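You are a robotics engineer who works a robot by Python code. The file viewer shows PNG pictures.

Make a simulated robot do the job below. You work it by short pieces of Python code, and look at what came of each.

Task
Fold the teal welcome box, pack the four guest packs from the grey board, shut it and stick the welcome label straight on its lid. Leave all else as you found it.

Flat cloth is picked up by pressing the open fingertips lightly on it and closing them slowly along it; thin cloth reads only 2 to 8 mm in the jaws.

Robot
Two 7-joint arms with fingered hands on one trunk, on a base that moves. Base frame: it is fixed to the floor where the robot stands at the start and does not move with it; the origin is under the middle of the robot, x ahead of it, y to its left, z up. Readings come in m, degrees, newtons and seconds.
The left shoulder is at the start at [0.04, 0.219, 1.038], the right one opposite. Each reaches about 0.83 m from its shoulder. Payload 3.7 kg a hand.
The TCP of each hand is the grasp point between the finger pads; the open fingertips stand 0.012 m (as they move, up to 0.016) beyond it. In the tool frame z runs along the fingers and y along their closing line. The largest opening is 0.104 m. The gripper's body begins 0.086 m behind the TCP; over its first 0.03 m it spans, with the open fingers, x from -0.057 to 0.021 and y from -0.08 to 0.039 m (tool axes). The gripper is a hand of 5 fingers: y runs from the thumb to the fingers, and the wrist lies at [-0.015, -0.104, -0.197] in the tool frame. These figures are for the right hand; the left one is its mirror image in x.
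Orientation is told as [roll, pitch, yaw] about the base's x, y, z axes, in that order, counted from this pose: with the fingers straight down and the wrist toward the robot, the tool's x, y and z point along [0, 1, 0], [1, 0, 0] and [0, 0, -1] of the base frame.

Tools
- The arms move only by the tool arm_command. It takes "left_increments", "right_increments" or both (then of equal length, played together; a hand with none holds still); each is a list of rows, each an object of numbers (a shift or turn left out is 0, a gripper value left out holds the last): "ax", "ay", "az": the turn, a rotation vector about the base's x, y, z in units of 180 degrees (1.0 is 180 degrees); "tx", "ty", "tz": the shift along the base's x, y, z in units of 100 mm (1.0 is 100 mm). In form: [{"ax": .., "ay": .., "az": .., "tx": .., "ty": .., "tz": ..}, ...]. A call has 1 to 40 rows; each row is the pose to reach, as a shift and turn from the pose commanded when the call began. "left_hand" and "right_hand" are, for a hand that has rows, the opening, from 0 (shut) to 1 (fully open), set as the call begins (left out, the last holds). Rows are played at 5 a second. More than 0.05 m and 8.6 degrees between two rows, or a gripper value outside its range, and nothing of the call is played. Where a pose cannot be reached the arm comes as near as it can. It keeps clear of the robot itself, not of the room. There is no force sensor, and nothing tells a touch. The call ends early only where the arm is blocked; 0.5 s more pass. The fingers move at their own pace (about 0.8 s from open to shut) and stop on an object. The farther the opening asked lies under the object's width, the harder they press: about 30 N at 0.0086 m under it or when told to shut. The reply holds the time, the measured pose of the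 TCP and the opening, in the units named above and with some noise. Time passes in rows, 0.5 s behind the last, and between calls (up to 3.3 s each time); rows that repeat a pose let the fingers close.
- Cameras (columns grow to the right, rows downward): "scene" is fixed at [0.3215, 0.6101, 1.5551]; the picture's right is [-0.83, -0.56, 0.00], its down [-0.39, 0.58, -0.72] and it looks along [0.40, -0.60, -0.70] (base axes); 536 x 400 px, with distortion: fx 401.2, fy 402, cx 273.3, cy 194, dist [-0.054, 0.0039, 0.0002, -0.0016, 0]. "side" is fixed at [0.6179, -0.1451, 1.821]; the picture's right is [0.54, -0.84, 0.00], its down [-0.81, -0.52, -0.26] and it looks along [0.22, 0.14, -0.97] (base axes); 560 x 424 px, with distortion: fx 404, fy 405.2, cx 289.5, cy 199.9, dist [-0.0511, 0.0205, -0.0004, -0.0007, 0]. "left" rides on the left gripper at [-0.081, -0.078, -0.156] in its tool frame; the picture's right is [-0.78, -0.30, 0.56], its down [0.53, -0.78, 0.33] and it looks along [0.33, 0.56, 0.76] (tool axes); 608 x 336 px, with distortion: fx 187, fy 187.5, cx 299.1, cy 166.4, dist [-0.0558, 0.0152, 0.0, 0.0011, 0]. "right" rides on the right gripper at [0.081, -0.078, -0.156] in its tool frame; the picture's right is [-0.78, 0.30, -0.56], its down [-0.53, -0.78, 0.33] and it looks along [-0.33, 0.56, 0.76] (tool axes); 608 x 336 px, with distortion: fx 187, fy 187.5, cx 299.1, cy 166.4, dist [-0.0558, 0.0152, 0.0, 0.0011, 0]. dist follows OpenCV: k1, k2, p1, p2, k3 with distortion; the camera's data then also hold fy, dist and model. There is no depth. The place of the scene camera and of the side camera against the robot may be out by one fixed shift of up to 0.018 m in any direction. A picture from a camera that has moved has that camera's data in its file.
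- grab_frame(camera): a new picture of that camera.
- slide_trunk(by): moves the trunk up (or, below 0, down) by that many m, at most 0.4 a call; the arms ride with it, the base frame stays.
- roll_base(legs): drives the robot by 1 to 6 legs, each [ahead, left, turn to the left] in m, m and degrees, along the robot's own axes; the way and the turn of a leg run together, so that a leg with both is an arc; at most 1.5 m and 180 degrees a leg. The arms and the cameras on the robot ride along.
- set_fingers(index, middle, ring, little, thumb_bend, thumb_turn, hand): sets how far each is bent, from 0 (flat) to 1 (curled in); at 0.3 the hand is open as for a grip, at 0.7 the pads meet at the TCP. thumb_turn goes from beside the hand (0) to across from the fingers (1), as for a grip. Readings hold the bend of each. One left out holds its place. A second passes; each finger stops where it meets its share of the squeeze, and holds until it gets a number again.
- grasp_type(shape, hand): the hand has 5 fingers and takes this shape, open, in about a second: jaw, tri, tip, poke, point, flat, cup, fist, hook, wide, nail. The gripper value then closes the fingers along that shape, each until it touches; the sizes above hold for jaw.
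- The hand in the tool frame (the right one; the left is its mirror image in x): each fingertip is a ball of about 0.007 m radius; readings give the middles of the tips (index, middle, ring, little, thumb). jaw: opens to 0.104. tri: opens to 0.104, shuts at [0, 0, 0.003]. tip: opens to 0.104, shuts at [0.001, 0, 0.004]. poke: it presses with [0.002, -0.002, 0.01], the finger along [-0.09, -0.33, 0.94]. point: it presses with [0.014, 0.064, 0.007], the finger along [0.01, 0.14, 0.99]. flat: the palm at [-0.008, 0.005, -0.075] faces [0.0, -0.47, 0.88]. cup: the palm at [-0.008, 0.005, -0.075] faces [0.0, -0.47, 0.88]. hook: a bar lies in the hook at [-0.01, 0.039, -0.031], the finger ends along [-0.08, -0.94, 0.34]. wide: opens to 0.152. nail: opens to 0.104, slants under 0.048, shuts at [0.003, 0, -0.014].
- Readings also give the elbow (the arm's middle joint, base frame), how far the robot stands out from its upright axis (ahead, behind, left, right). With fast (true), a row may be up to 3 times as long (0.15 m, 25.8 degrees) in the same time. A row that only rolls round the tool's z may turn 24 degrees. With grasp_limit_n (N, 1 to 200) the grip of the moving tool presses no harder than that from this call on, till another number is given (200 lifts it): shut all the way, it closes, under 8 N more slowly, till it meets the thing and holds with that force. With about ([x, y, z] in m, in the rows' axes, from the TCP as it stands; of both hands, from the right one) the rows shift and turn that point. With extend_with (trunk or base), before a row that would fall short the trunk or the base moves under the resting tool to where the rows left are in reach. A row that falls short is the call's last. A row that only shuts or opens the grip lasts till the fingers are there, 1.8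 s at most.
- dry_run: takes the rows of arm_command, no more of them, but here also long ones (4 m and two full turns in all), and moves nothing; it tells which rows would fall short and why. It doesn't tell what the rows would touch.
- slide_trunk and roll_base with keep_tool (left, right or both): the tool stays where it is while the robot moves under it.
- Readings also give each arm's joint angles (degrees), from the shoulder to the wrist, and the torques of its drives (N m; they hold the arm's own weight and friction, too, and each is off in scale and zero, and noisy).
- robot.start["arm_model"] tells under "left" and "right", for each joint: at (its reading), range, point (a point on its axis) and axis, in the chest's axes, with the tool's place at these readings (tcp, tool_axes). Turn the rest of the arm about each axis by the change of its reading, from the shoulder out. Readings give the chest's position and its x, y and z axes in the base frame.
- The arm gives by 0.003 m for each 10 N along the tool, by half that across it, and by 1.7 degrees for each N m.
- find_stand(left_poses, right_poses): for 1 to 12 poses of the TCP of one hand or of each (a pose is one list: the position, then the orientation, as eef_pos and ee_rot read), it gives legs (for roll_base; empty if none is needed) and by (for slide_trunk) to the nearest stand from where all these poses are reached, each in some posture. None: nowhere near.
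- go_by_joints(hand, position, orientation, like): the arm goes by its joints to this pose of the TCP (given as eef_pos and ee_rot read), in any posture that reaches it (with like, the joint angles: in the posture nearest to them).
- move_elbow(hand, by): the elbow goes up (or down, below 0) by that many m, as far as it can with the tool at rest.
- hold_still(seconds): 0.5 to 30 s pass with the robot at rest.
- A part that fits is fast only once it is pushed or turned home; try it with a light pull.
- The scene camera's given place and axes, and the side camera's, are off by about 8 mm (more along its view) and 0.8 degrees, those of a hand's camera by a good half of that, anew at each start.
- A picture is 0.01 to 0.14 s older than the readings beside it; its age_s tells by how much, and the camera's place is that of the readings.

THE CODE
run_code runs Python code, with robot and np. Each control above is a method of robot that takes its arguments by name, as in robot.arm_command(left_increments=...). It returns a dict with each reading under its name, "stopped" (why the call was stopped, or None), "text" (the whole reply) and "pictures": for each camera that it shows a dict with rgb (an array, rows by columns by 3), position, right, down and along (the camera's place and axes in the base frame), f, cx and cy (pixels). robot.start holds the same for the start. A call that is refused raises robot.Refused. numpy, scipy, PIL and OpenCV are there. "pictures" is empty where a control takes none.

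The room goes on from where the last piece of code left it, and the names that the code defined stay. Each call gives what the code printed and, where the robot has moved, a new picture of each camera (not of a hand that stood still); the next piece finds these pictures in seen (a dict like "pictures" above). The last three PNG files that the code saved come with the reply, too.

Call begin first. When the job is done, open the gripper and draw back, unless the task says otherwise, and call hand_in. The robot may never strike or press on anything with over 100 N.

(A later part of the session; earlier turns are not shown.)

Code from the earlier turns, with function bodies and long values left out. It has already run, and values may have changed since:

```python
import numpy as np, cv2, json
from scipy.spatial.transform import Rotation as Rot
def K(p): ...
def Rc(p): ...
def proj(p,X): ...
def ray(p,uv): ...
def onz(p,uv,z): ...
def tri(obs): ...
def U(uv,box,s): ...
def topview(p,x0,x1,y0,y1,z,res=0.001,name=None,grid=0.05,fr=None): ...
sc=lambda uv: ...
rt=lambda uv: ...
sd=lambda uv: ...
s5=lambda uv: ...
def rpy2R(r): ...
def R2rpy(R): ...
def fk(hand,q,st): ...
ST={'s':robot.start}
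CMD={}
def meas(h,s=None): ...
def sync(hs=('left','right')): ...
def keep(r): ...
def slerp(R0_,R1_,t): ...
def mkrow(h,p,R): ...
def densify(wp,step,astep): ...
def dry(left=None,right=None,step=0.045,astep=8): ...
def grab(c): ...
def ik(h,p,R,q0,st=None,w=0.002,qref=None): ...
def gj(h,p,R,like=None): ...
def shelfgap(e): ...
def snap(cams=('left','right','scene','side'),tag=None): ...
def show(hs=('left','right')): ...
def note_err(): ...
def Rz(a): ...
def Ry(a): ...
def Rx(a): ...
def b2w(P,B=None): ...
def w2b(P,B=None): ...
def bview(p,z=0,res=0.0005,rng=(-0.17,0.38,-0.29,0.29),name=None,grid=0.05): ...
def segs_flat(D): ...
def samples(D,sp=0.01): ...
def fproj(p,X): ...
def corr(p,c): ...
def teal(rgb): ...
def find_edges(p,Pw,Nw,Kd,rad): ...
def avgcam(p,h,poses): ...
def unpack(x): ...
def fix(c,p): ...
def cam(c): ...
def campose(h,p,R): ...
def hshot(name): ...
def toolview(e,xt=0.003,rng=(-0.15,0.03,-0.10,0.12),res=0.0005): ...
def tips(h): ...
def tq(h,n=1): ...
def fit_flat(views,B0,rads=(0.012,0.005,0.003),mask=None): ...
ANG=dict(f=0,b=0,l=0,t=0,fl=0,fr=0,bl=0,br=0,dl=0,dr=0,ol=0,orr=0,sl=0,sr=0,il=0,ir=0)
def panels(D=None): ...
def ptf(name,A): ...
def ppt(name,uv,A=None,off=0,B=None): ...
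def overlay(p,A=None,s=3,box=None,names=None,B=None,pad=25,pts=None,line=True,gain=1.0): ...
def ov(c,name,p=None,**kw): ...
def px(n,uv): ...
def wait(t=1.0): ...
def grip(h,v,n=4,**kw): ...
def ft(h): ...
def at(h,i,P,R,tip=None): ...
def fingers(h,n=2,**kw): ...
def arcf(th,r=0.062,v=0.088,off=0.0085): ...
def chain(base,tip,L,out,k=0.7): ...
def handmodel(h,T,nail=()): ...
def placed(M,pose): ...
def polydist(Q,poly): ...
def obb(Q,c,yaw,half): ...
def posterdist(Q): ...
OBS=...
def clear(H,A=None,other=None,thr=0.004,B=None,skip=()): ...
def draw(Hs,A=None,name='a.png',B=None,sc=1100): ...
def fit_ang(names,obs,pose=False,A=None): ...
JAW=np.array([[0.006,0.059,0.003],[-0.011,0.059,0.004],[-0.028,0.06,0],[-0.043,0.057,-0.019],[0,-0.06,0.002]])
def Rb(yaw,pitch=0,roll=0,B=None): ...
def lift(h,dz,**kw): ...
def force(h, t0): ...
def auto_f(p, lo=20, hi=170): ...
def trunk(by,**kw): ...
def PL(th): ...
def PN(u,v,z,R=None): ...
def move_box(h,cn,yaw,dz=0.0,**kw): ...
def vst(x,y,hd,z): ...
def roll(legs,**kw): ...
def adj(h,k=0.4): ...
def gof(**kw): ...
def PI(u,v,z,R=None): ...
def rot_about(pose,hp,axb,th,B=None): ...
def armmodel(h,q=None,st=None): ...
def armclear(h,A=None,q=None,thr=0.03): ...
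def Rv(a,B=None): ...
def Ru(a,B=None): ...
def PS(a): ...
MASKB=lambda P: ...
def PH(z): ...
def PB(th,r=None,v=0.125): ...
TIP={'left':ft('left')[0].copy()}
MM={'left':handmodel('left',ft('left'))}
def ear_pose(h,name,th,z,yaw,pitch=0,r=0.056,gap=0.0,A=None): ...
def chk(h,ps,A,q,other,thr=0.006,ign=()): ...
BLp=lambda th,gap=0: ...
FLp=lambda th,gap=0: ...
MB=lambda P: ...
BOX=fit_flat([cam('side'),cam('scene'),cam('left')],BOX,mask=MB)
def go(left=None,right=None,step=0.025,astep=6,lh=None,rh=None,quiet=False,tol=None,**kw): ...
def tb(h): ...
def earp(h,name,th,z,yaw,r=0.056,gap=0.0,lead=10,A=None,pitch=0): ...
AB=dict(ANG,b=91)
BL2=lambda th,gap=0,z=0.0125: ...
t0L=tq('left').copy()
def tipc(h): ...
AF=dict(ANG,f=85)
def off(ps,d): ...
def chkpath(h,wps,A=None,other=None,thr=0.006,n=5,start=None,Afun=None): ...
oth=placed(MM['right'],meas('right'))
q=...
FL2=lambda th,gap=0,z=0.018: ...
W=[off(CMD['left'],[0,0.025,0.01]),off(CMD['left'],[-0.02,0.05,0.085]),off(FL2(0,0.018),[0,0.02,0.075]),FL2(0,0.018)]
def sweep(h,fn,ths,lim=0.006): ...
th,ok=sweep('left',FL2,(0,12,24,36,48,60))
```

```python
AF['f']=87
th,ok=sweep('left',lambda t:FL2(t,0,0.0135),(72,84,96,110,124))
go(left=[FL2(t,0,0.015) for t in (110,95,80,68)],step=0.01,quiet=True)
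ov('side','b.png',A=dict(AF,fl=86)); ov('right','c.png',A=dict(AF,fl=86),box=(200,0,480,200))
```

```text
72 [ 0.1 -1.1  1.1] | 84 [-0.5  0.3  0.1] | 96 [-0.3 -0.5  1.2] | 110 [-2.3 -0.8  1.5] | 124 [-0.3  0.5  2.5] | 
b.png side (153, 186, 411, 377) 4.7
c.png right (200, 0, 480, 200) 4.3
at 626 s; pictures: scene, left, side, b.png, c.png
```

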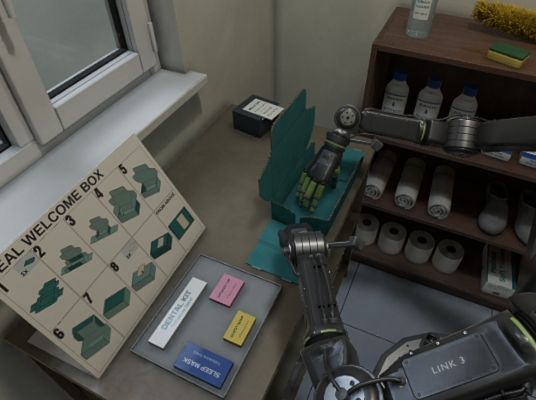

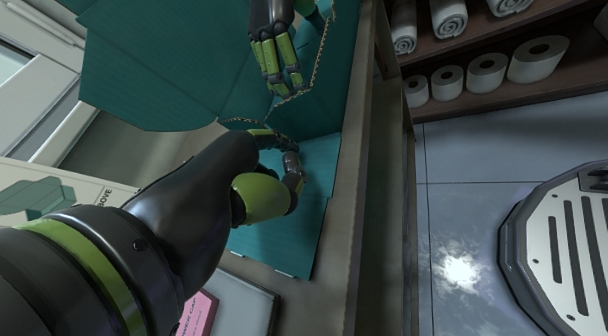

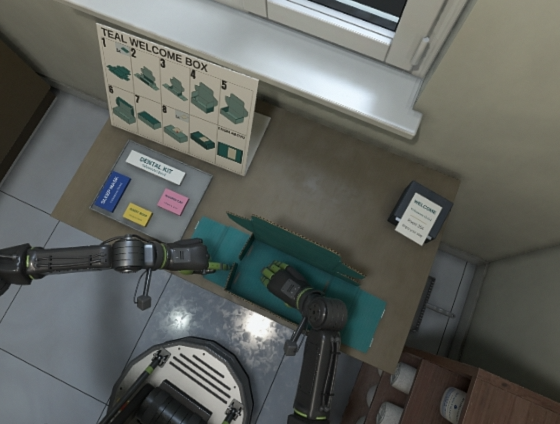

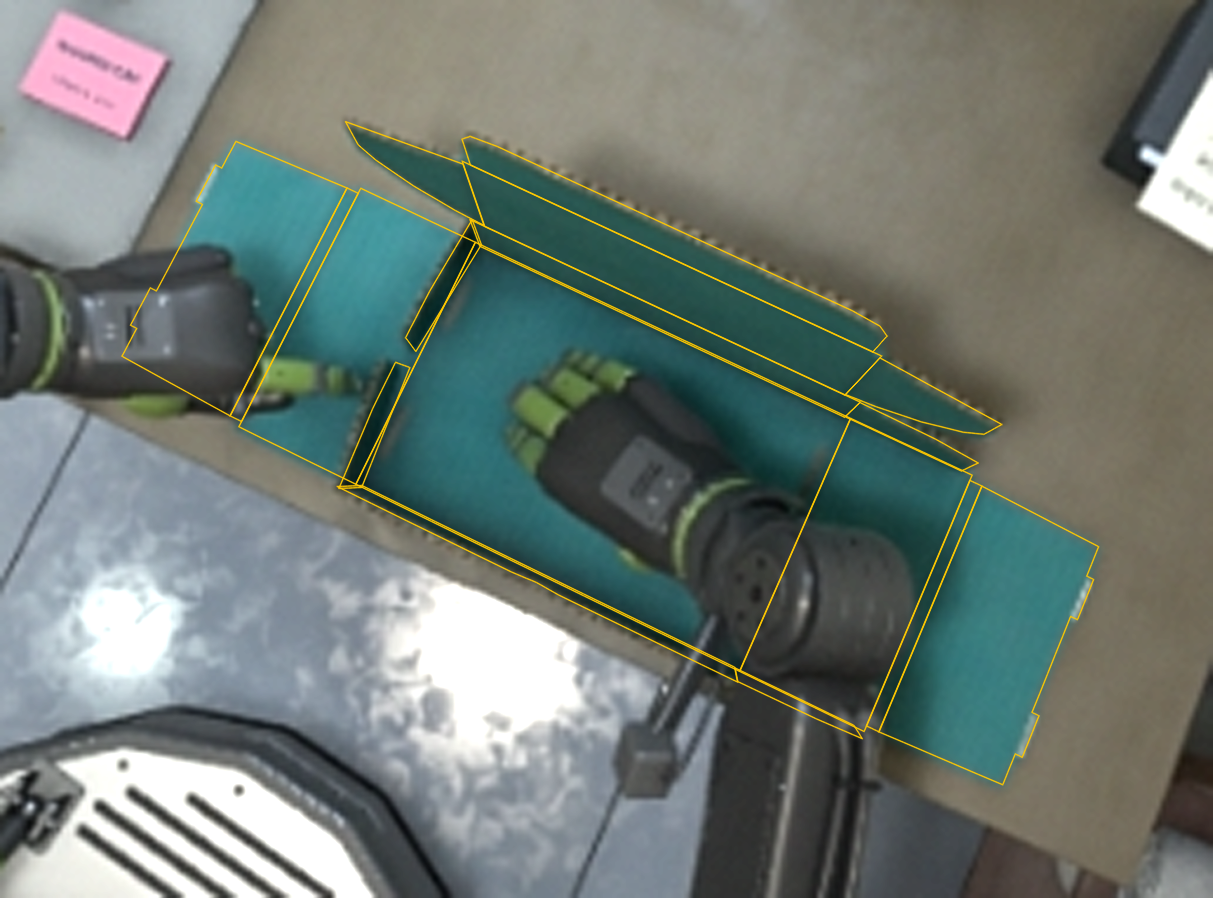

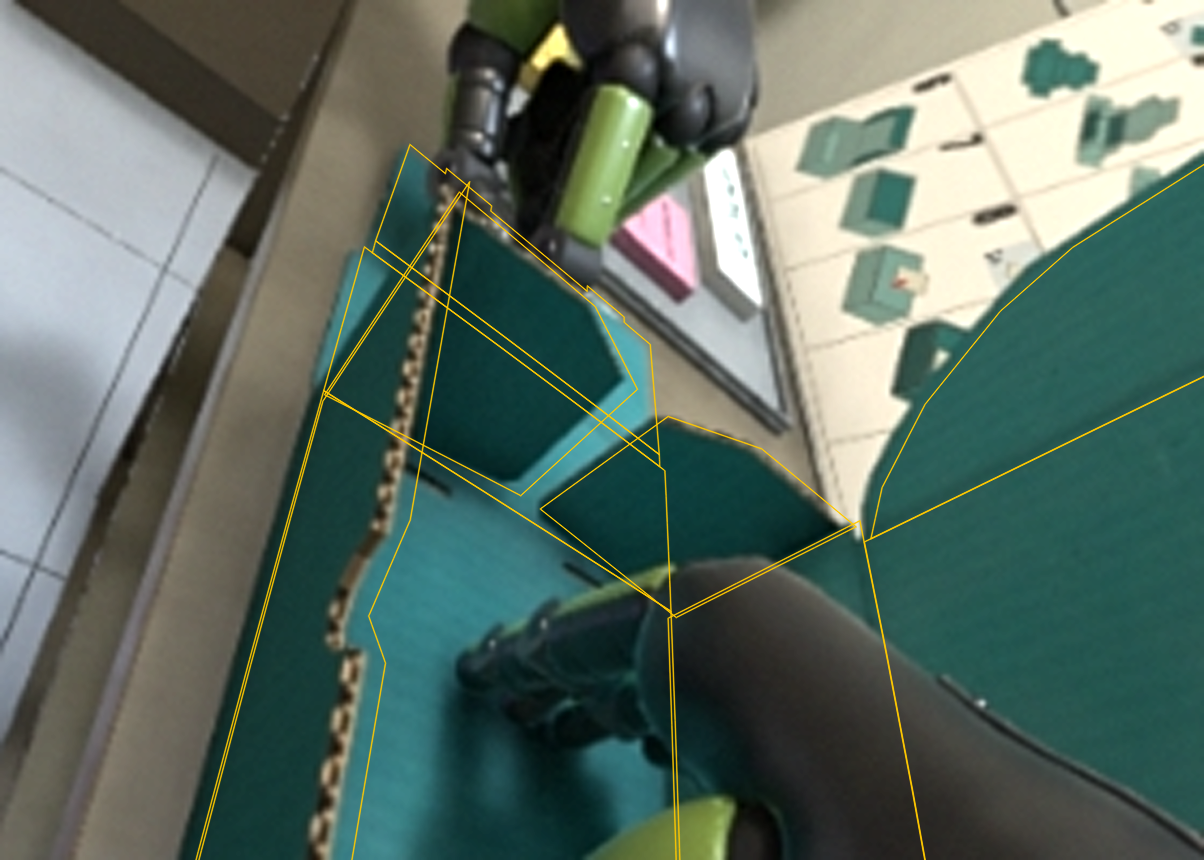

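```python
AF['f']=85
go(left=[FL2(t,0,0.0135) for t in (80,95,110,120,129)],step=0.007,quiet=True)
go(left=[FL2(t,0,0.015) for t in (115,100,85,72)],step=0.01,quiet=True)
go(left=[off(CMD['left'],[0,0.02,0.02]),off(CMD['left'],[0,0.06,0.13])],quiet=True); adj('left')
# release the hold
go(right=(b2w([-0.02,-0.015,0.02]),Rb(78)),step=0.008,quiet=True)
gof(right=[(b2w([-0.022,-0.02,0.125]),Rb(78)),(b2w([-0.05,-0.17,0.16]),Rb(55))])
ANG.update(f=85,fl=87)
keep(robot.grasp_type(shape='point',hand='right')); keep(robot.grasp_type(shape='jaw',hand='left')); grip('left',1.0,8)
print(ft('right').round(3)); print(ft('left').round(3))
ov('side','b.png')
```

```text
right [ 0.64   -0.2617  0.9244] [ 0.1 -0.4 62.8] err mm [ 2.  -0.1  0. ] deg [ 0.4 -0.1 -0.1] open 0.1031 
   q [54.9, 42.0, -31.0, 80.1, 81.8, -87.3, -40.6] elbow [0.3377, -0.4249, 1.0081] gap 0.054
[[ 0.013  0.063  0.001]
 [-0.01  -0.009 -0.058]
 [-0.024 -0.008 -0.063]
 [-0.037 -0.009 -0.067]
 [ 0.018  0.031 -0.027]]
[[-0.006  0.058  0.002]
 [ 0.011  0.059  0.004]
 [ 0.027  0.058  0.001]
 [ 0.043  0.054 -0.017]
 [-0.    -0.06   0.   ]]
b.png side (153, 186, 411, 377) 4.7
at 643 s; pictures: scene, right, left, side, b.png
```

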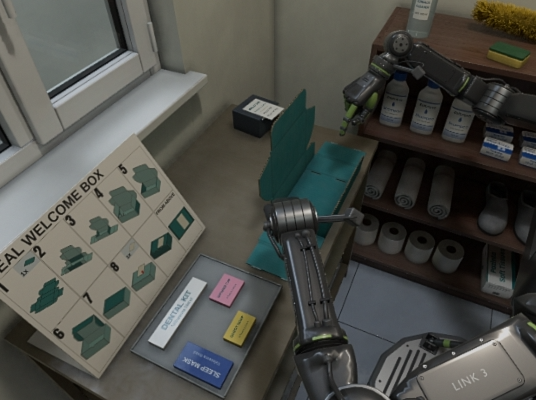

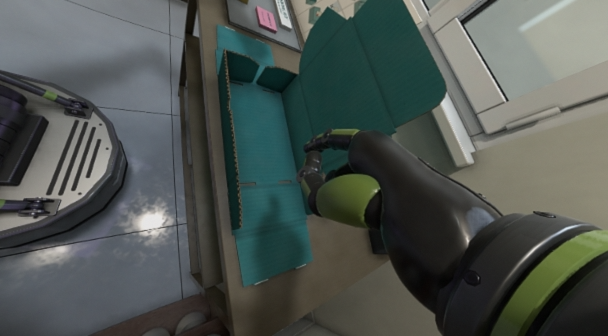

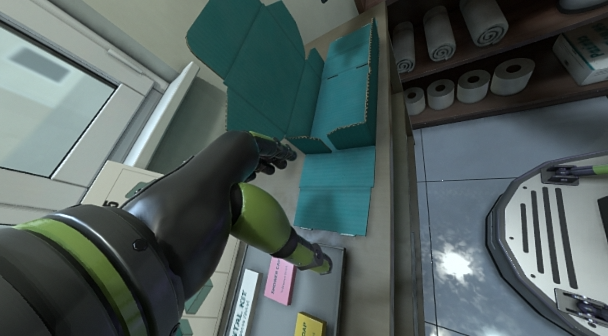

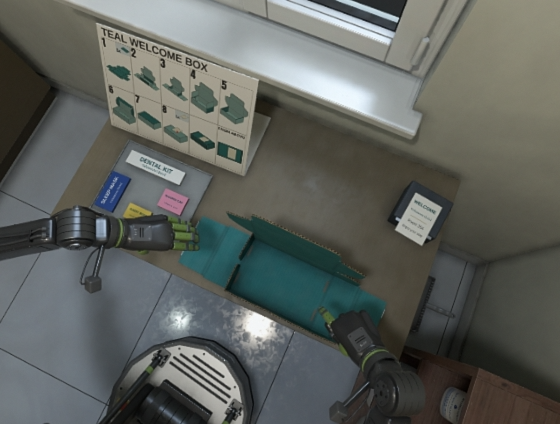

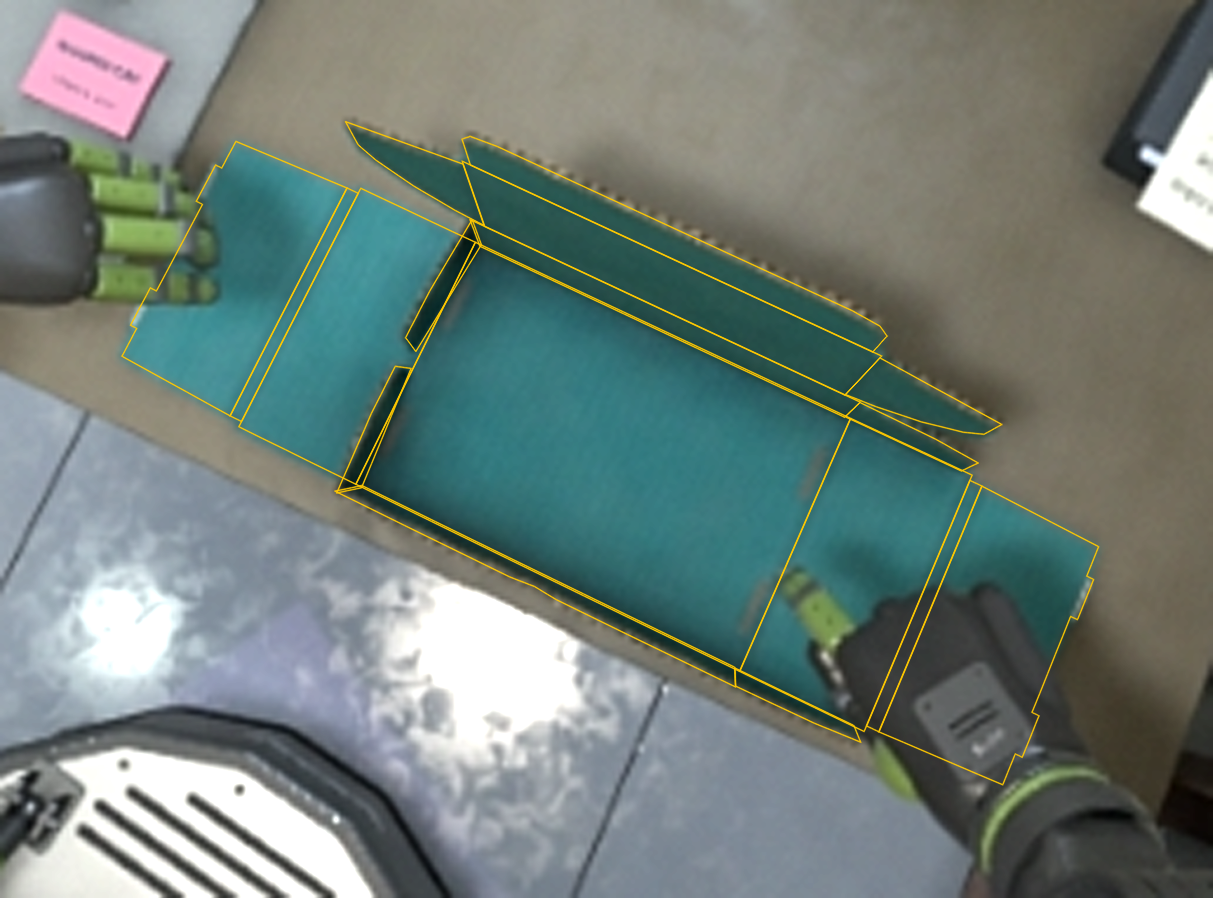

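```python
TIP['right']=np.array([0.0138,0.0622,0.0009]); MM['right']=handmodel('right',ft('right')); MM['left']=handmodel('left',JAW*[-1,1,1])
HL=(b2w([-0.02,0.012,0.0095]),Rb(-78)); 
print(chk('left',HL,ANG,np.array(ST['s']['left_joint angles']),None,thr=0.012))
oth=placed(MM['left'],HL)
AB=dict(ANG,b=89.5); AF=dict(ANG,f=86)
BR2=lambda th,gap=0,z=0.0125: earp('right','br',th,z,np.interp(th,[0,60,125],[50,48,48]),r=0.057,gap=gap,lead=np.interp(th,[0,30],[9,11]),A=AB)
FR2=lambda th,gap=0,z=0.0135: earp('right','fr',th,z,np.interp(th,[0,40,110],[35,45,68]),r=0.055,gap=gap,lead=13,A=AF)
q=np.array(ST['s']['right_joint angles'])
for th in (0,20,40,60,80,100,125):
    q,c_,e=chk('right',BR2(th),dict(AB,br=th),q,oth); print('br',th,np.round(q),c_,e)
for th in (0,20,40,60,80,100,128):
    q,c_,e=chk('right',FR2(th),dict(AF,br=85,fr=th),q,oth); print('fr',th,np.round(q),c_,e)
```

```text
(array([ 65.8381,   6.597 , -77.9033,  57.5934,  80.9105, -50.4725, -27.1882]), {'idxT:base': -0.5, 'mid2:base': 9.8, 'midT:base': -1.5, 'rngT:base': 2.5, 'thT:base': 0.5, 'idxT:table': 1.7, 'midT:table': 0.7, 'rngT:table': 4.7, 'thT:table': 2.7}, (np.float64(0.0), ''))
br 0 [ 74.  17. -43.   8.  77. -73. -73.] {'idxT:br': 1.6, 'thT:br': 4.3} (np.float64(0.0232), np.float64(0.158))
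br 20 [ 72.  19. -40.   8.  80. -75. -75.] {'idx2:br': 5.1, 'idxT:br': 1.5, 'idxT:orr': 4.5} (np.float64(0.0149), np.float64(0.148))
br 40 [ 70.  21. -38.   8.  83. -77. -78.] {'idx2:br': 3.6, 'idxT:br': 1.2, 'idxT:orr': 4.8} (np.float64(0.0027), np.float64(0.142))
br 60 [ 71.  19. -36.   3.  84. -77. -83.] {'idx2:br': 1.9, 'idxT:br': 0.8, 'idxT:orr': 5.0} (np.float64(0.0112), np.float64(0.147))
br 80 [ 70.  18. -35.   3.  83. -77. -84.] {'idx1:br': 5.9, 'idx2:br': 0.1, 'idxT:br': 0.1, 'idxT:orr': 5.2} (np.float64(0.023), np.float64(0.152))
br 100 [ 71.  16. -34.   3.  82. -77. -84.] {'idxT:base': 5.2, 'idx1:br': 4.6, 'idx2:br': -1.4, 'idxT:br': -1.4} (np.float64(0.0314), np.float64(0.161))
br 125 [ 71.  14. -34.   3.  80. -75. -82.] {'idxT:base': 5.2, 'idx1:br': 3.5, 'idx2:br': -2.6, 'idxT:br': -2.6, 'HAND idx2:mid2': 22.0} (np.float64(0.0356), np.float64(0.175))
fr 0 [ 64.  28. -25.   3.  83. -85. -89.] {'idx1:fr': 1.1, 'idx2:fr': -3.2, 'idxT:fr': -3.2, 'fore:shelf': -37.6} (np.float64(0.0818), np.float64(0.107))
fr 20 [ 66.  26. -24.   3.  79. -85. -90.] {'idx1:fr': 1.3, 'idx2:fr': -3.5, 'idxT:fr': -3.5, 'fore:shelf': -27.1} (np.float64(0.0657), np.float64(0.112))
fr 40 [ 67.  24. -23.   3.  76. -84. -91.] {'idx1:fr': 2.1, 'idx2:fr': -3.3, 'idxT:fr': -3.3, 'fore:shelf': -11.5} (np.float64(0.0521), np.float64(0.12))
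fr 60 [ 69.  22. -22.   3.  74. -84. -93.] {'idx1:fr': 3.3, 'idx2:fr': -2.7, 'idxT:fr': -2.7, 'fore:shelf': 7.6} (np.float64(0.0389), np.float64(0.13))
fr 80 [ 70.  20. -22.   3.  72. -85. -95.] {'idx1:fr': 4.9, 'idx2:fr': -1.7, 'idxT:fr': -1.7} (np.float64(0.0281), np.float64(0.141))
fr 100 [ 70.  18. -22.   3.  71. -86. -97.] {'idx2:fr': -0.5, 'idxT:fr': -0.5} (np.float64(0.0193), np.float64(0.152))
fr 128 [ 71.  15. -23.   3.  69. -89. -95.] {'idx2:fr': 1.9, 'idxT:fr': 0.6, 'HAND idx2:idx2': 20.0} (np.float64(0.0166), np.float64(0.166))
at 643 s; pictures: none, as the robot has not moved
```

```python
s=ST['s']; print(s['chest position'],s['robot x, y, heading'],np.round(s['chest axes'],3))
cp=np.array(s['chest position'])
def test_stand(st,h,poses,q0):
    q=np.array(q0,float); out=[]
    for ps in poses:
        q,e,er,el=ik(h,*ps,q,st,qref=q0); am=armmodel(h,q,st); sh=(OBS['shelf'](am[0][:,:3])-am[0][:,3]).min()
        out.append((np.round(q).astype(int).tolist(),round(float(e),4),round(float(shelfgap(el)),3),round(float(sh),3)))
    return out
q0=np.array(s['right_joint angles']); q0L=np.array(s['left_joint angles'])
for dx,dy,dz in [(0.05,0,0),(0.08,0,0),(0.08,0.03,0),(0.08,0.03,-0.05),(0.05,0.03,-0.08)]:
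    st=vst(cp[0]+dx,cp[1]+dy,0.3,cp[2]+dz); print(dx,dy,dz)
    for o in test_stand(st,'right',[BR2(0,0.015),BR2(60),BR2(125),FR2(0,0.015),FR2(60),FR2(128)],q0): print('   ',o)
    print('  L',test_stand(st,'left',[HL],q0L)[0][:2])
```

```text
[0.0891, -0.004, 1.1337] [0.0874, -0.0025, 0.3] [[ 1.     0.005 -0.002]
 [-0.005  1.     0.   ]
 [ 0.002 -0.     1.   ]]
0.05 0 0
    ([73, 18, -40, 8, 75, -78, -73], 0.008, 0.145, 0.067)
    ([69, 21, -31, 3, 80, -84, -84], 0.0311, 0.13, 0.016)
    ([69, 15, -31, 3, 78, -82, -83], 0.0559, 0.159, 0.078)
    ([59, 32, -21, 3, 85, -94, -94], 0.1041, 0.081, -0.077)
    ([66, 24, -28, 3, 82, -91, -95], 0.0581, 0.113, -0.018)
    ([42, 36, -32, 68, 87, -83, -64], 0.0, 0.072, 0.075)
  L ([64, 13, -81, 75, 73, -49, -13], 0.0)
0.08 0 0
    ([64, 25, -39, 29, 75, -83, -63], 0.0, 0.106, 0.061)
    ([36, 43, -28, 73, 84, -73, -49], 0.0, 0.045, 0.048)
    ([31, 43, -31, 90, 73, -65, -37], 0.0, 0.048, 0.051)
    ([-11, 37, 14, 116, 64, -71, -39], 0.0, 0.089, 0.084)
    ([21, 51, -21, 91, 86, -66, -51], 0.0, 0.021, 0.023)
    ([36, 40, -31, 78, 89, -81, -60], 0.0, 0.053, 0.056)
  L ([63, 16, -82, 83, 68, -50, -6], 0.0)
0.08 0.03 0
    ([69, 24, -39, 15, 75, -83, -72], 0.0001, 0.142, 0.066)
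    ([37, 44, -27, 69, 86, -75, -54], 0.0, 0.069, 0.05)
    ([30, 45, -29, 88, 77, -66, -41], 0.0, 0.069, 0.072)
    ([22, 86, -55, 112, 93, -20, -32], 0.0, -0.009, 0.008)
    ([20, 53, -18, 87, 89, -68, -56], 0.0, 0.047, 0.049)
    ([36, 42, -29, 74, 90, -83, -64], 0.0, 0.076, 0.078)
  L ([64, 11, -83, 79, 67, -50, -4], 0.0)
0.08 0.03 -0.05
    ([68, 29, -39, 29, 76, -88, -63], 0.0, 0.119, 0.063)
    ([40, 46, -26, 74, 87, -79, -48], 0.0, 0.058, 0.05)
    ([34, 47, -27, 92, 78, -71, -36], 0.0, 0.059, 0.062)
    ([-7, 37, 23, 117, 67, -83, -40], 0.0, 0.115, 0.084)
    ([23, 55, -17, 92, 90, -72, -50], 0.0, 0.036, 0.038)
    ([39, 44, -28, 79, 92, -87, -58], 0.0, 0.065, 0.068)
  L ([68, 12, -81, 83, 69, -54, -1], 0.0)
0.05 0.03 -0.08
    ([81, 21, -41, 8, 74, -86, -72], 0.0058, 0.158, 0.068)
    ([77, 24, -33, 3, 78, -93, -81], 0.035, 0.141, 0.014)
    ([78, 18, -33, 3, 77, -92, -79], 0.0613, 0.17, 0.077)
    ([70, 36, -25, 3, 81, -103, -88], 0.1111, 0.091, -0.086)
    ([75, 28, -30, 3, 79, -100, -91], 0.063, 0.124, -0.025)
    ([47, 41, -29, 72, 91, -91, -59], 0.0, 0.079, 0.082)
  L ([72, 10, -80, 77, 75, -56, -6], 0.0)
at 643 s; pictures: none, as the robot has not moved
```

```python
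roll([[0.065,0.045,4]],keep_tool='both')
s=ST['s']; q0=np.array(s['right_joint angles'])
for o in test_stand(s,'right',[BR2(0,0.015),BR2(60),BR2(125),FR2(0,0.015),FR2(60),FR2(128)],q0): print('   ',o)
print('  L',test_stand(s,'left',[HL],np.array(s['left_joint angles']))[0][:2])
```

```text
base [0.1551 0.043  4.6   ] [0.1538, 0.0451, 1.1351]
left [0.5846 0.1619 0.9081] [ -1.1  -4.7 -50.8] err mm [ 0.4  0.7 -0.2] deg [0.2 0.1 0.3] open 0.0962 
   q [68.4, 49.6, -71.8, 118.1, 71.1, -56.5, 12.3] elbow [0.3602, 0.5117, 1.0606] 
right [ 0.6393 -0.2599  0.925 ] [-0.3  0.  63.2] err mm [0.5 1.7 0.6] deg [-0.2 -0.2  0.3] open 0.0961 
   q [36.6, 61.1, -18.9, 96.0, 92.2, -83.7, -39.9] elbow [0.3407, -0.4385, 1.0225] gap 0.040
    ([71, 27, -37, 8, 75, -82, -78], 0.003, 0.165, 0.069)
    ([35, 48, -23, 65, 89, -75, -58], 0.0, 0.084, 0.05)
    ([26, 50, -24, 85, 81, -65, -45], 0.0, 0.081, 0.084)
    ([13, 92, -51, 109, 116, -15, -52], 0.0, 0.011, 0.042)
    ([15, 57, -14, 84, 94, -67, -60], 0.0, 0.059, 0.057)
    ([34, 47, -25, 72, 93, -83, -68], 0.0, 0.09, 0.091)
  L ([64, 0, -82, 66, 71, -50, -12], 0.0)
at 648 s; pictures: scene, side
```

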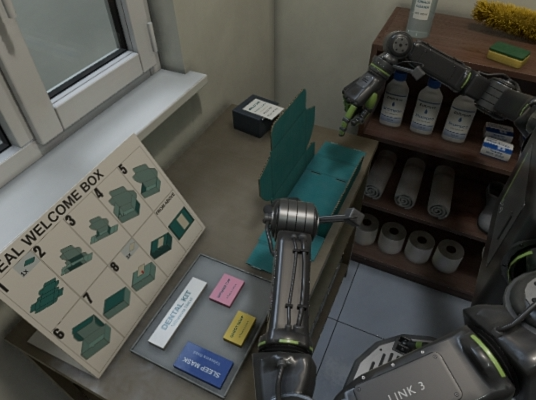

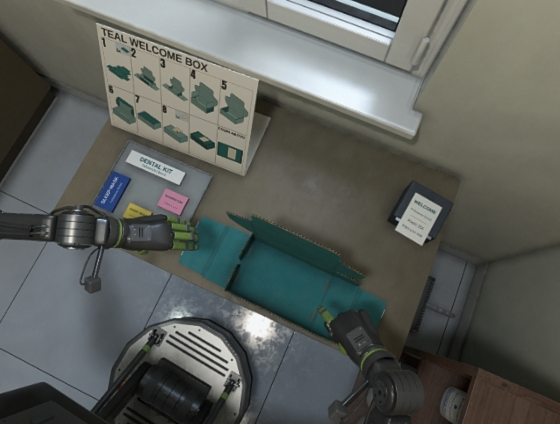

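```python
keep(robot.move_elbow(hand='right',by=-0.08)); show(['right'])
BR2=lambda th,gap=0,z=0.0125: earp('right','br',th,z,np.interp(th,[0,60,125],[50,48,48]),r=0.057,gap=gap,lead=np.interp(th,[0,25],[5,11]),A=AB)
pB=off(BR2(0,0.013),[0.002,-0.055,0.0]); pA=off(BR2(0,0.013),[-0.03,-0.075,0.085])
WR=[pA,off(pB,[0,0,0.02]),BR2(0,0.013)]
chkpath('right',WR,other=placed(MM['left'],HL),thr=0.012)
WL=[(b2w([-0.03,0.10,0.145]),Rb(-68,-2)),(b2w([-0.022,0.012,0.13]),Rb(-76)),(b2w([-0.02,0.012,0.022]),Rb(-76))]
chkpath('left',WL,other=placed(MM['right'],WR[0]),thr=0.012)
```

```text
right [ 0.639  -0.2604  0.9246] [-0.1 -0.2 62.9] err mm [0.2 1.2 0.2] deg [ 0.1 -0.2  0. ] open 0.0961 
   q [32.8, 39.3, 6.0, 95.9, 71.9, -107.1, -43.1] elbow [0.3734, -0.3602, 0.9429] gap 0.111
0 [72, 37, -13, 19, 55, -95, -79] {'wrist:shelf': -17.2, 'fore:shelf': -15.0} ik 0.0 0.119
1 [72, 31, -17, 8, 57, -82, -84] {'wrist:shelf': -12.4, 'fore:shelf': -10.0} ik 0.0095 0.142
2 [63, 29, -16, 21, 59, -84, -75] {'idxT:table': 6.5, 'thT:br': 1.7} ik 0.0071 0.154
0 [75, 20, -77, 97, 69, -61, 11] {} ik 0.0 
1 [76, 2, -78, 76, 74, -60, -2] {} ik 0.0 
2 [66, 1, -83, 68, 70, -50, -8] {'midT:base': 11.0} ik 0.0
at 651 s; pictures: scene, side
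```

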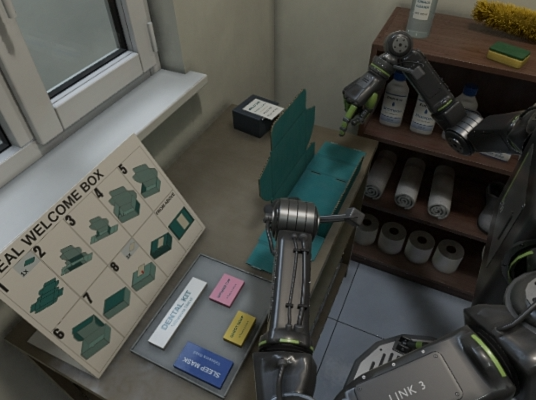

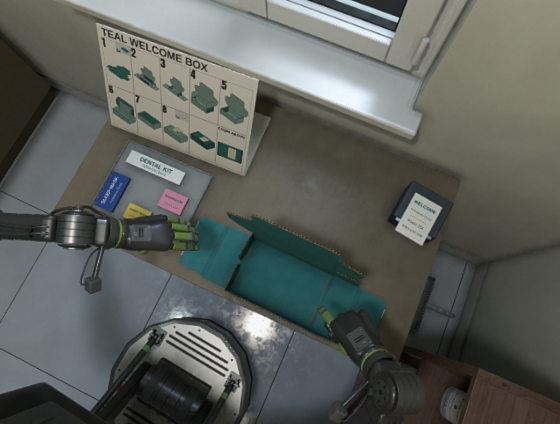

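```python
BR2=lambda th,gap=0,z=0.0125: earp('right','br',th,z,np.interp(th,[0,60,125],[53,48,48]),r=np.interp(th,[0,25],[0.060,0.057]),gap=gap,lead=np.interp(th,[0,25],[3,11]),A=AB)
R0=BR2(0)[1]
tipat=lambda h,P,R: at(h,0,b2w(P),R,TIP[h])
WR=[tipat('right',[0.03,-0.175,0.10],Rb(48,-5)),tipat('right',[0.094,-0.182,0.075],Rb(50,-4)),tipat('right',[0.095,-0.178,0.04],Rb(53,-2)),BR2(0,0.009)]
chkpath('right',WR,other=placed(MM['left'],HL),thr=0.012)
q=np.array(ST['s']['right_joint angles'])
for th in (0,10,20,30,45,60,90,125):
    q,c_,e=chk('right',BR2(th),dict(AB,br=th),np.array([50,35,-15,50,70,-85,-60.]),oth); print('br',th,np.round(q),c_,e)
```

```text
0 [81, 25, -29, 8, 57, -107, -130] {'rng1:dr': 11.5} ik 0.019 0.172
1 [79, 23, -30, 8, 57, -96, -132] {'idx1:dr': 8.0, 'idx2:dr': 8.0} ik 0.0486 0.184
2 [77, 21, -32, 8, 57, -93, -134] {'idxT:br': 11.8, 'idx2:br': 11.8} ik 0.0531 0.193
3 [74, 20, -33, 8, 57, -91, -133] {'idx2:br': 8.7, 'idxT:br': 8.7, 'idx1:br': 11.5, 'idxT:table': 6.6} ik 0.0533 0.199
br 0 [  75.   21.  -41.    8.   64.  -91. -133.] {'idx1:br': 3.9, 'idx2:br': 0.4, 'idxT:br': 0.4} (np.float64(0.0496), np.float64(0.197))
br 10 [  74.   21.  -39.    8.   63.  -93. -132.] {'idx1:br': 3.3, 'idx2:br': -0.5, 'idxT:br': -0.5, 'idxT:orr': 4.5} (np.float64(0.0449), np.float64(0.195))
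br 20 [  74.   22.  -39.    8.   63.  -95. -131.] {'idx1:br': 4.1, 'idx2:br': -0.8, 'idxT:br': -0.8, 'idxT:orr': 4.6} (np.float64(0.044), np.float64(0.194))
br 30 [  73.   22.  -38.    8.   64.  -96. -130.] {'idx1:br': 4.7, 'idx2:br': -1.1, 'idxT:br': -1.1, 'idxT:orr': 4.7} (np.float64(0.0428), np.float64(0.192))
br 45 [  73.   22.  -36.    8.   64.  -98. -130.] {'idx1:br': 3.9, 'idx2:br': -2.0, 'idxT:br': -2.0, 'idxT:orr': 4.9} (np.float64(0.0368), np.float64(0.19))
br 60 [  72.   22.  -34.    8.   64. -100. -129.] {'idx1:br': 3.2, 'idx2:br': -2.7, 'idxT:br': -2.7, 'idxT:orr': 5.0} (np.float64(0.0308), np.float64(0.188))
br 90 [  70.   22.  -29.    8.   65. -101. -130.] {'idxT:base': 5.8, 'idx1:br': 2.5, 'idx2:br': -3.0, 'idxT:br': -3.0, 'palm:dr': -1.4, 'rng1:dr': 0.3, 'idxT:orr': 5.2} (np.float64(0.0203), np.float64(0.19))
br 125 [  70.   20.  -25.    8.   65.  -99. -132.] {'idxT:base': 5.3, 'lit1:b': 4.1, 'lit2:b': 4.1, 'rng1:b': -3.2, 'rng2:b': 4.1, 'palm:l': 1.6, 'rng1:l': -0.3, 'idx1:br': 3.1, 'idx2:br': -1.7, 'idxT:br': -1.7, 'lit1:br': 4.3, 'lit2:br': 4.3, 'rng1:br': -3.3, 'rng2:br': 4.0, 'cuff:dr': -1.2, 'lit1:dr': 3.0, 'palm:dr': -15.4, 'rng1:dr': -5.8, 'HAND idx2:mid2': 19.0} (np.float64(0.0059), np.float64(0.198))
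at 651 s; pictures: none, as the robot has not moved
```

```python
R0=np.array([[0,1,0],[1,0,0],[0,0,-1.]])
import types
used=set()
for k,v in list(globals().items()):
    if isinstance(v,types.FunctionType) and v.__globals__ is globals():
        def names(c):
            o=set(c.co_names)
            for x in c.co_consts:
                if isinstance(x,types.CodeType): o|=names(x)
            return o
        used|={n for n in names(v.__code__) if n in globals() and not isinstance(globals()[n],(types.FunctionType,types.ModuleType,type))}
print(sorted(used)); show()
WR=[tipat('right',[0.03,-0.175,0.10],Rb(48,-5)),tipat('right',[0.094,-0.182,0.075],Rb(50,-4)),tipat('right',[0.095,-0.178,0.04],Rb(53,-2)),BR2(0,0.009)]
chkpath('right',WR,other=placed(MM['left'],HL),thr=0.012)
for th in (0,10,20,30,45,60,90,125):
    q,c_,e=chk('right',BR2(th),dict(AB,br=th),np.array([50,35,-15,50,70,-85,-60.]),oth); print('br',th,np.round(q),c_,e)
```

```text
['AB', 'AF', 'AM', 'ANG', 'BOX', 'CAL', 'CC', 'CMD', 'DIM', 'DIM0', 'ERR', 'FL', 'HP', 'MCP', 'MM', 'NI', 'OBS', 'OV', 'P0', 'PAN', 'R0', 'RF', 'RN', 'Rh', 'ST', 'TC', 'TH', 'TIP', 'TOL', 'c_', 'cams', 'keys', 'pb', 'ptop', 'robot', 'uf', 'vT', 'x']
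left [0.5845 0.1606 0.9082] [ -1.1  -4.7 -50.8] err mm [ 0.3 -0.6 -0.1] deg [0.2 0.1 0.3] open 0.0962 
   q [68.5, 49.6, -71.8, 118.0, 71.2, -56.5, 12.3] elbow [0.3602, 0.5117, 1.0606] 
right [ 0.639  -0.2604  0.9246] [-0.1 -0.2 62.9] err mm [0.2 1.2 0.2] deg [ 0.1 -0.2  0. ] open 0.0961 
   q [32.8, 39.3, 6.0, 95.9, 71.9, -107.1, -43.1] elbow [0.3734, -0.3602, 0.9429] gap 0.111
0 [33, 39, 7, 75, 68, -95, -58] {} ik 0.0 0.114
1 [51, 34, -2, 48, 62, -89, -71] {'wrist:shelf': 9.8} ik 0.0 0.13
2 [53, 32, -4, 39, 61, -87, -78] {} ik 0.0 0.138
3 [63, 29, -10, 21, 55, -85, -81] {'thT:br': 5.9, 'idx2:br': 11.6, 'idxT:br': 10.3, 'idx1:br': 10.1, 'idxT:table': 6.6} ik 0.0 0.153
br 0 [ 58.  33. -20.  30.  67. -85. -76.] {'idx1:br': 2.8, 'idx2:br': 4.2, 'idxT:br': 1.6} (np.float64(0.0), np.float64(0.139))
br 10 [ 57.  34. -19.  32.  68. -87. -73.] {'idx1:br': 5.3, 'idx2:br': 4.6, 'idxT:br': 1.5, 'idxT:orr': 4.5} (np.float64(0.0), np.float64(0.135))
br 20 [ 55.  34. -18.  34.  69. -89. -71.] {'idx2:br': 4.7, 'idxT:br': 1.4, 'idxT:orr': 4.6} (np.float64(0.0), np.float64(0.132))
br 30 [ 50.  36. -16.  40.  72. -89. -68.] {'idx2:br': 4.3, 'idxT:br': 1.3, 'idxT:orr': 4.7} (np.float64(0.0), np.float64(0.125))
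br 45 [ 40.  39. -11.  54.  75. -87. -63.] {'idx2:br': 3.1, 'idxT:br': 1.1, 'idxT:orr': 4.8} (np.float64(0.0), np.float64(0.116))
br 60 [ 32.  40.  -8.  64.  76. -84. -59.] {'idx2:br': 1.9, 'idxT:br': 0.8, 'idxT:orr': 5.0} (np.float64(0.0), np.float64(0.113))
br 90 [ 24.  40.  -5.  78.  74. -80. -54.] {'idx1:br': 5.2, 'idx2:br': -0.7, 'idxT:br': -0.7, 'idxT:orr': 5.2} (np.float64(0.0), np.float64(0.115))
br 125 [ 23.  38.  -7.  85.  69. -77. -49.] {'idxT:base': 5.2, 'idx1:br': 3.5, 'idx2:br': -2.6, 'idxT:br': -2.6, 'HAND idx2:mid2': 22.0} (np.float64(0.0), np.float64(0.125))
at 651 s; pictures: none, as the robot has not moved
```

```python
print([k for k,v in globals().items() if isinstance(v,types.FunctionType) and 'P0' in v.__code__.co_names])
WR=[tipat('right',[0.03,-0.172,0.095],Rb(40,0)),tipat('right',[0.094,-0.180,0.072],Rb(38,0)),tipat('right',[0.095,-0.178,0.04],Rb(45,0)),BR2(0,0.009)]
chkpath('right',WR,other=placed(MM['left'],HL),thr=0.03)
gof(right=WR[0],quiet=True)
gof(left=WL[:2],quiet=True); gof(left=WL[2],step=0.015)
t0L=tq('left').copy()
for z in (0.010,0.003,-0.003):
    go(left=(b2w([-0.02,0.012,z]),Rb(-76,-0.7)),quiet=True,tol=0.018); print(z,force('left',t0L))
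print(tb('left').round(4))
gof(right=WR[1],step=0.012)
ov('scene','a.png'); ov('right','c.png',box=(150,20,480,300))
```

```text
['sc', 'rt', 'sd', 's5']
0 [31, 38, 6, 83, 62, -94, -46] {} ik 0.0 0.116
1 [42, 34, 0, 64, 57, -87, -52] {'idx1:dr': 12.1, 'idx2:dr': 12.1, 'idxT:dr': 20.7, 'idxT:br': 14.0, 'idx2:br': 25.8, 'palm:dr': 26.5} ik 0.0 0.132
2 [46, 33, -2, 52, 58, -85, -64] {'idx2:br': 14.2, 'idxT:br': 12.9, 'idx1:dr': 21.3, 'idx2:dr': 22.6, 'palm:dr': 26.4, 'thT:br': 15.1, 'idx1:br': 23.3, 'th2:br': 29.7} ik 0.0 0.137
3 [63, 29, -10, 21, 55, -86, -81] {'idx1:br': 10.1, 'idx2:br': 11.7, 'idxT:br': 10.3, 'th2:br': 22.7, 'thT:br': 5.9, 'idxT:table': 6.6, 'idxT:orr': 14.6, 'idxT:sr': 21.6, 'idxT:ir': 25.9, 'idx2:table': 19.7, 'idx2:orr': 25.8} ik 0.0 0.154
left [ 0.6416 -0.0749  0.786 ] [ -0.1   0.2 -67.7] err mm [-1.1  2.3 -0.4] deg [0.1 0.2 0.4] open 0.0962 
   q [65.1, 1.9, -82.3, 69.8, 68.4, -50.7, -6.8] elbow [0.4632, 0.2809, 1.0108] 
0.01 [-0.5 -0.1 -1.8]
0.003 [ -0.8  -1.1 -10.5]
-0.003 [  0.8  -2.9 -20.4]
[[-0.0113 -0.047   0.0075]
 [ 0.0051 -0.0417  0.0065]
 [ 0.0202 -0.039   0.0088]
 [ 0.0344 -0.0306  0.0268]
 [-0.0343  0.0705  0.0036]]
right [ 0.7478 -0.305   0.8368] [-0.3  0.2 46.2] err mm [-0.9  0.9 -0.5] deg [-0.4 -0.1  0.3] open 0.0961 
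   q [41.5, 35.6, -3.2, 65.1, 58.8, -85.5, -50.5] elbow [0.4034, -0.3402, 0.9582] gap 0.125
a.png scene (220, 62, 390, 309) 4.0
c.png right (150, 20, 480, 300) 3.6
at 665 s; pictures: scene, right, left, side, a.png, c.png
```

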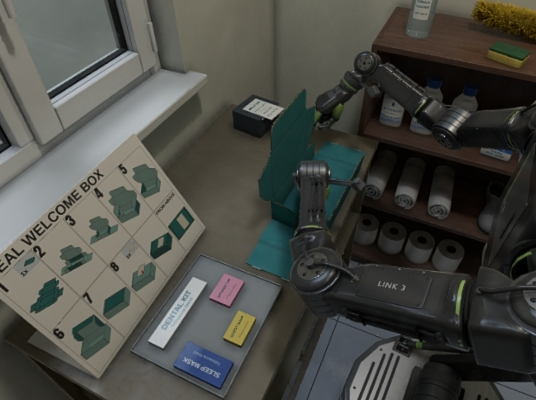

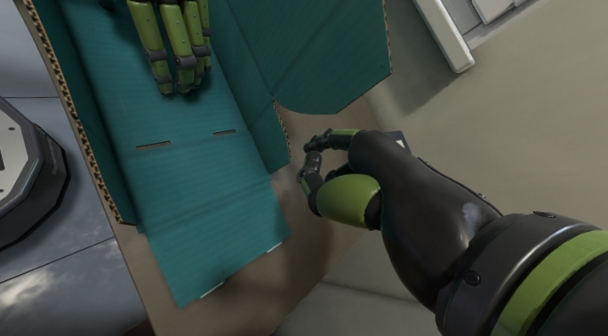

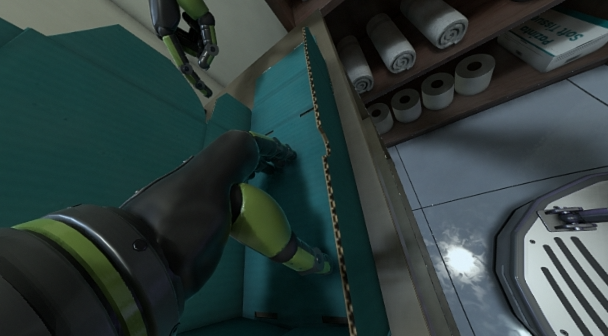

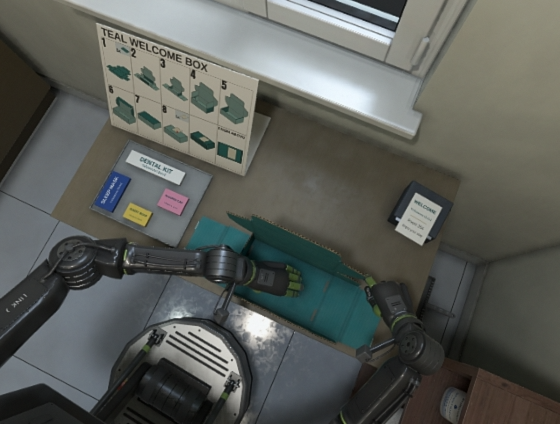

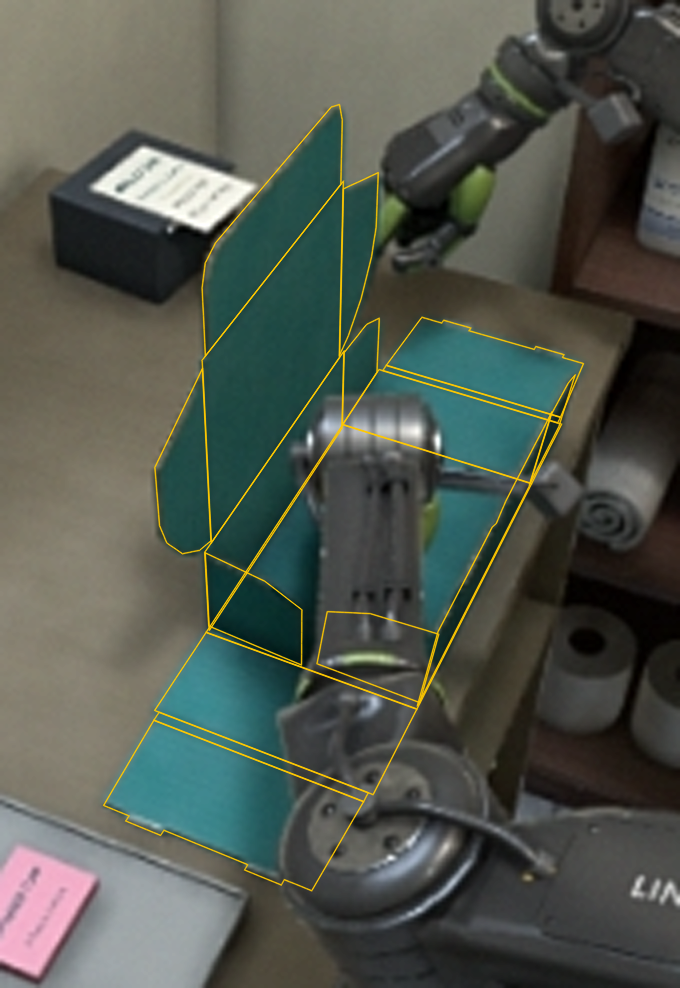

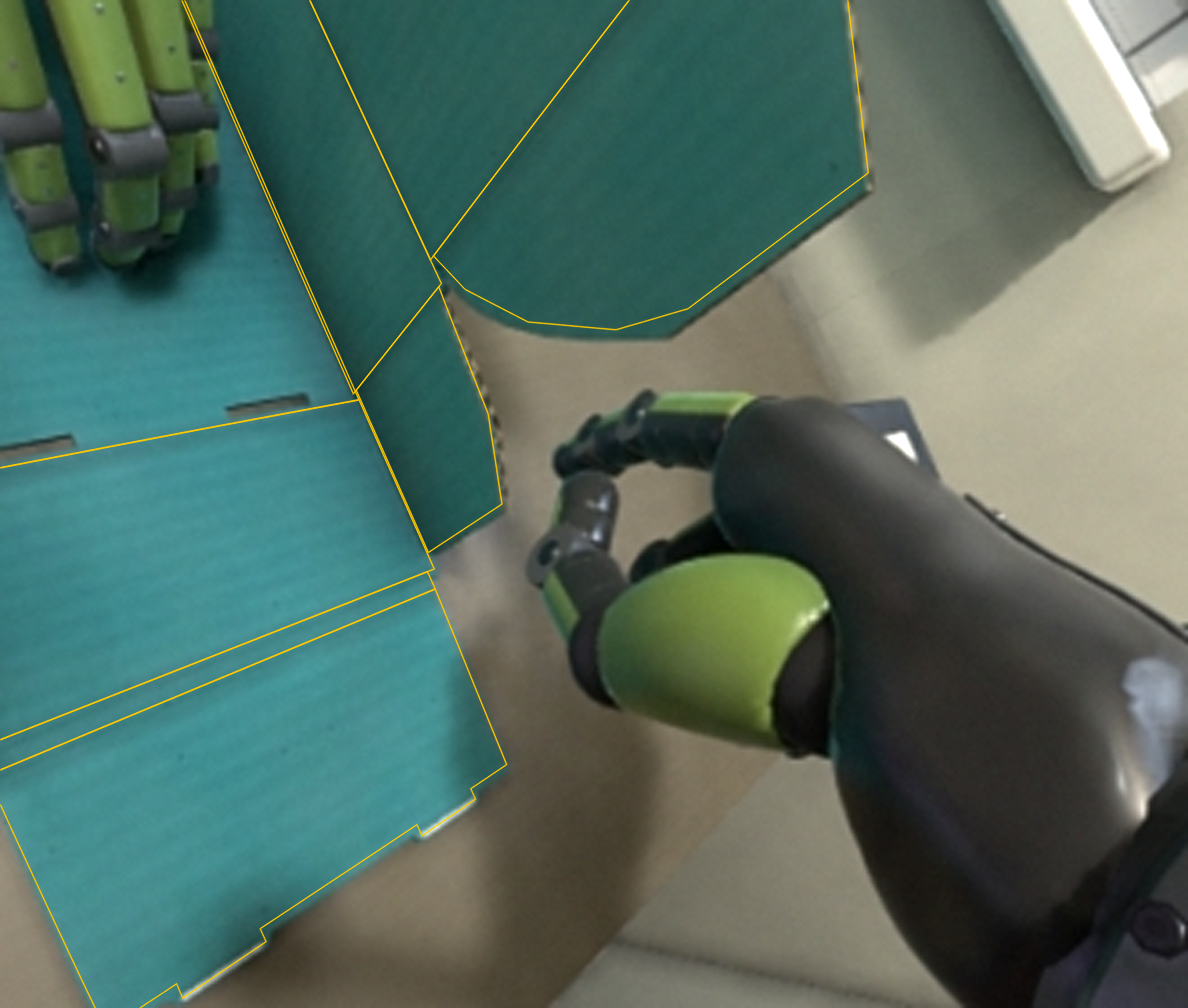

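```python
gof(right=WR[2:],step=0.012)
th,ok=sweep('right',BR2,(0,10,20,30,45,60))
ov('side','b.png',A=dict(AB,br=th)); ov('right','c.png',A=dict(AB,br=th),box=(150,20,480,300))
```

```text
right [ 0.76   -0.3034  0.7799] [ 5.7  4.2 61.2] err mm [ 0.3  1.1 -0.3] deg [ 0.1 -0.3  0.1] open 0.0961 
   q [60.7, 29.3, -12.1, 24.2, 57.9, -85.4, -79.0] elbow [0.4717, -0.3008, 1.02] gap 0.151
0 [0.3 0.8 2. ] | 10 [-1.9  2.8  2.6] | 20 [2.2 2.1 1.5] | 30 [-0.7  0.8  3.9] | 45 [-2.6 -3.  -0.5] | 60 [1.2 1.2 1.8] | 
b.png side (153, 188, 411, 377) 4.7
c.png right (150, 20, 480, 300) 3.6
at 676 s; pictures: scene, right, side, b.png, c.png
```

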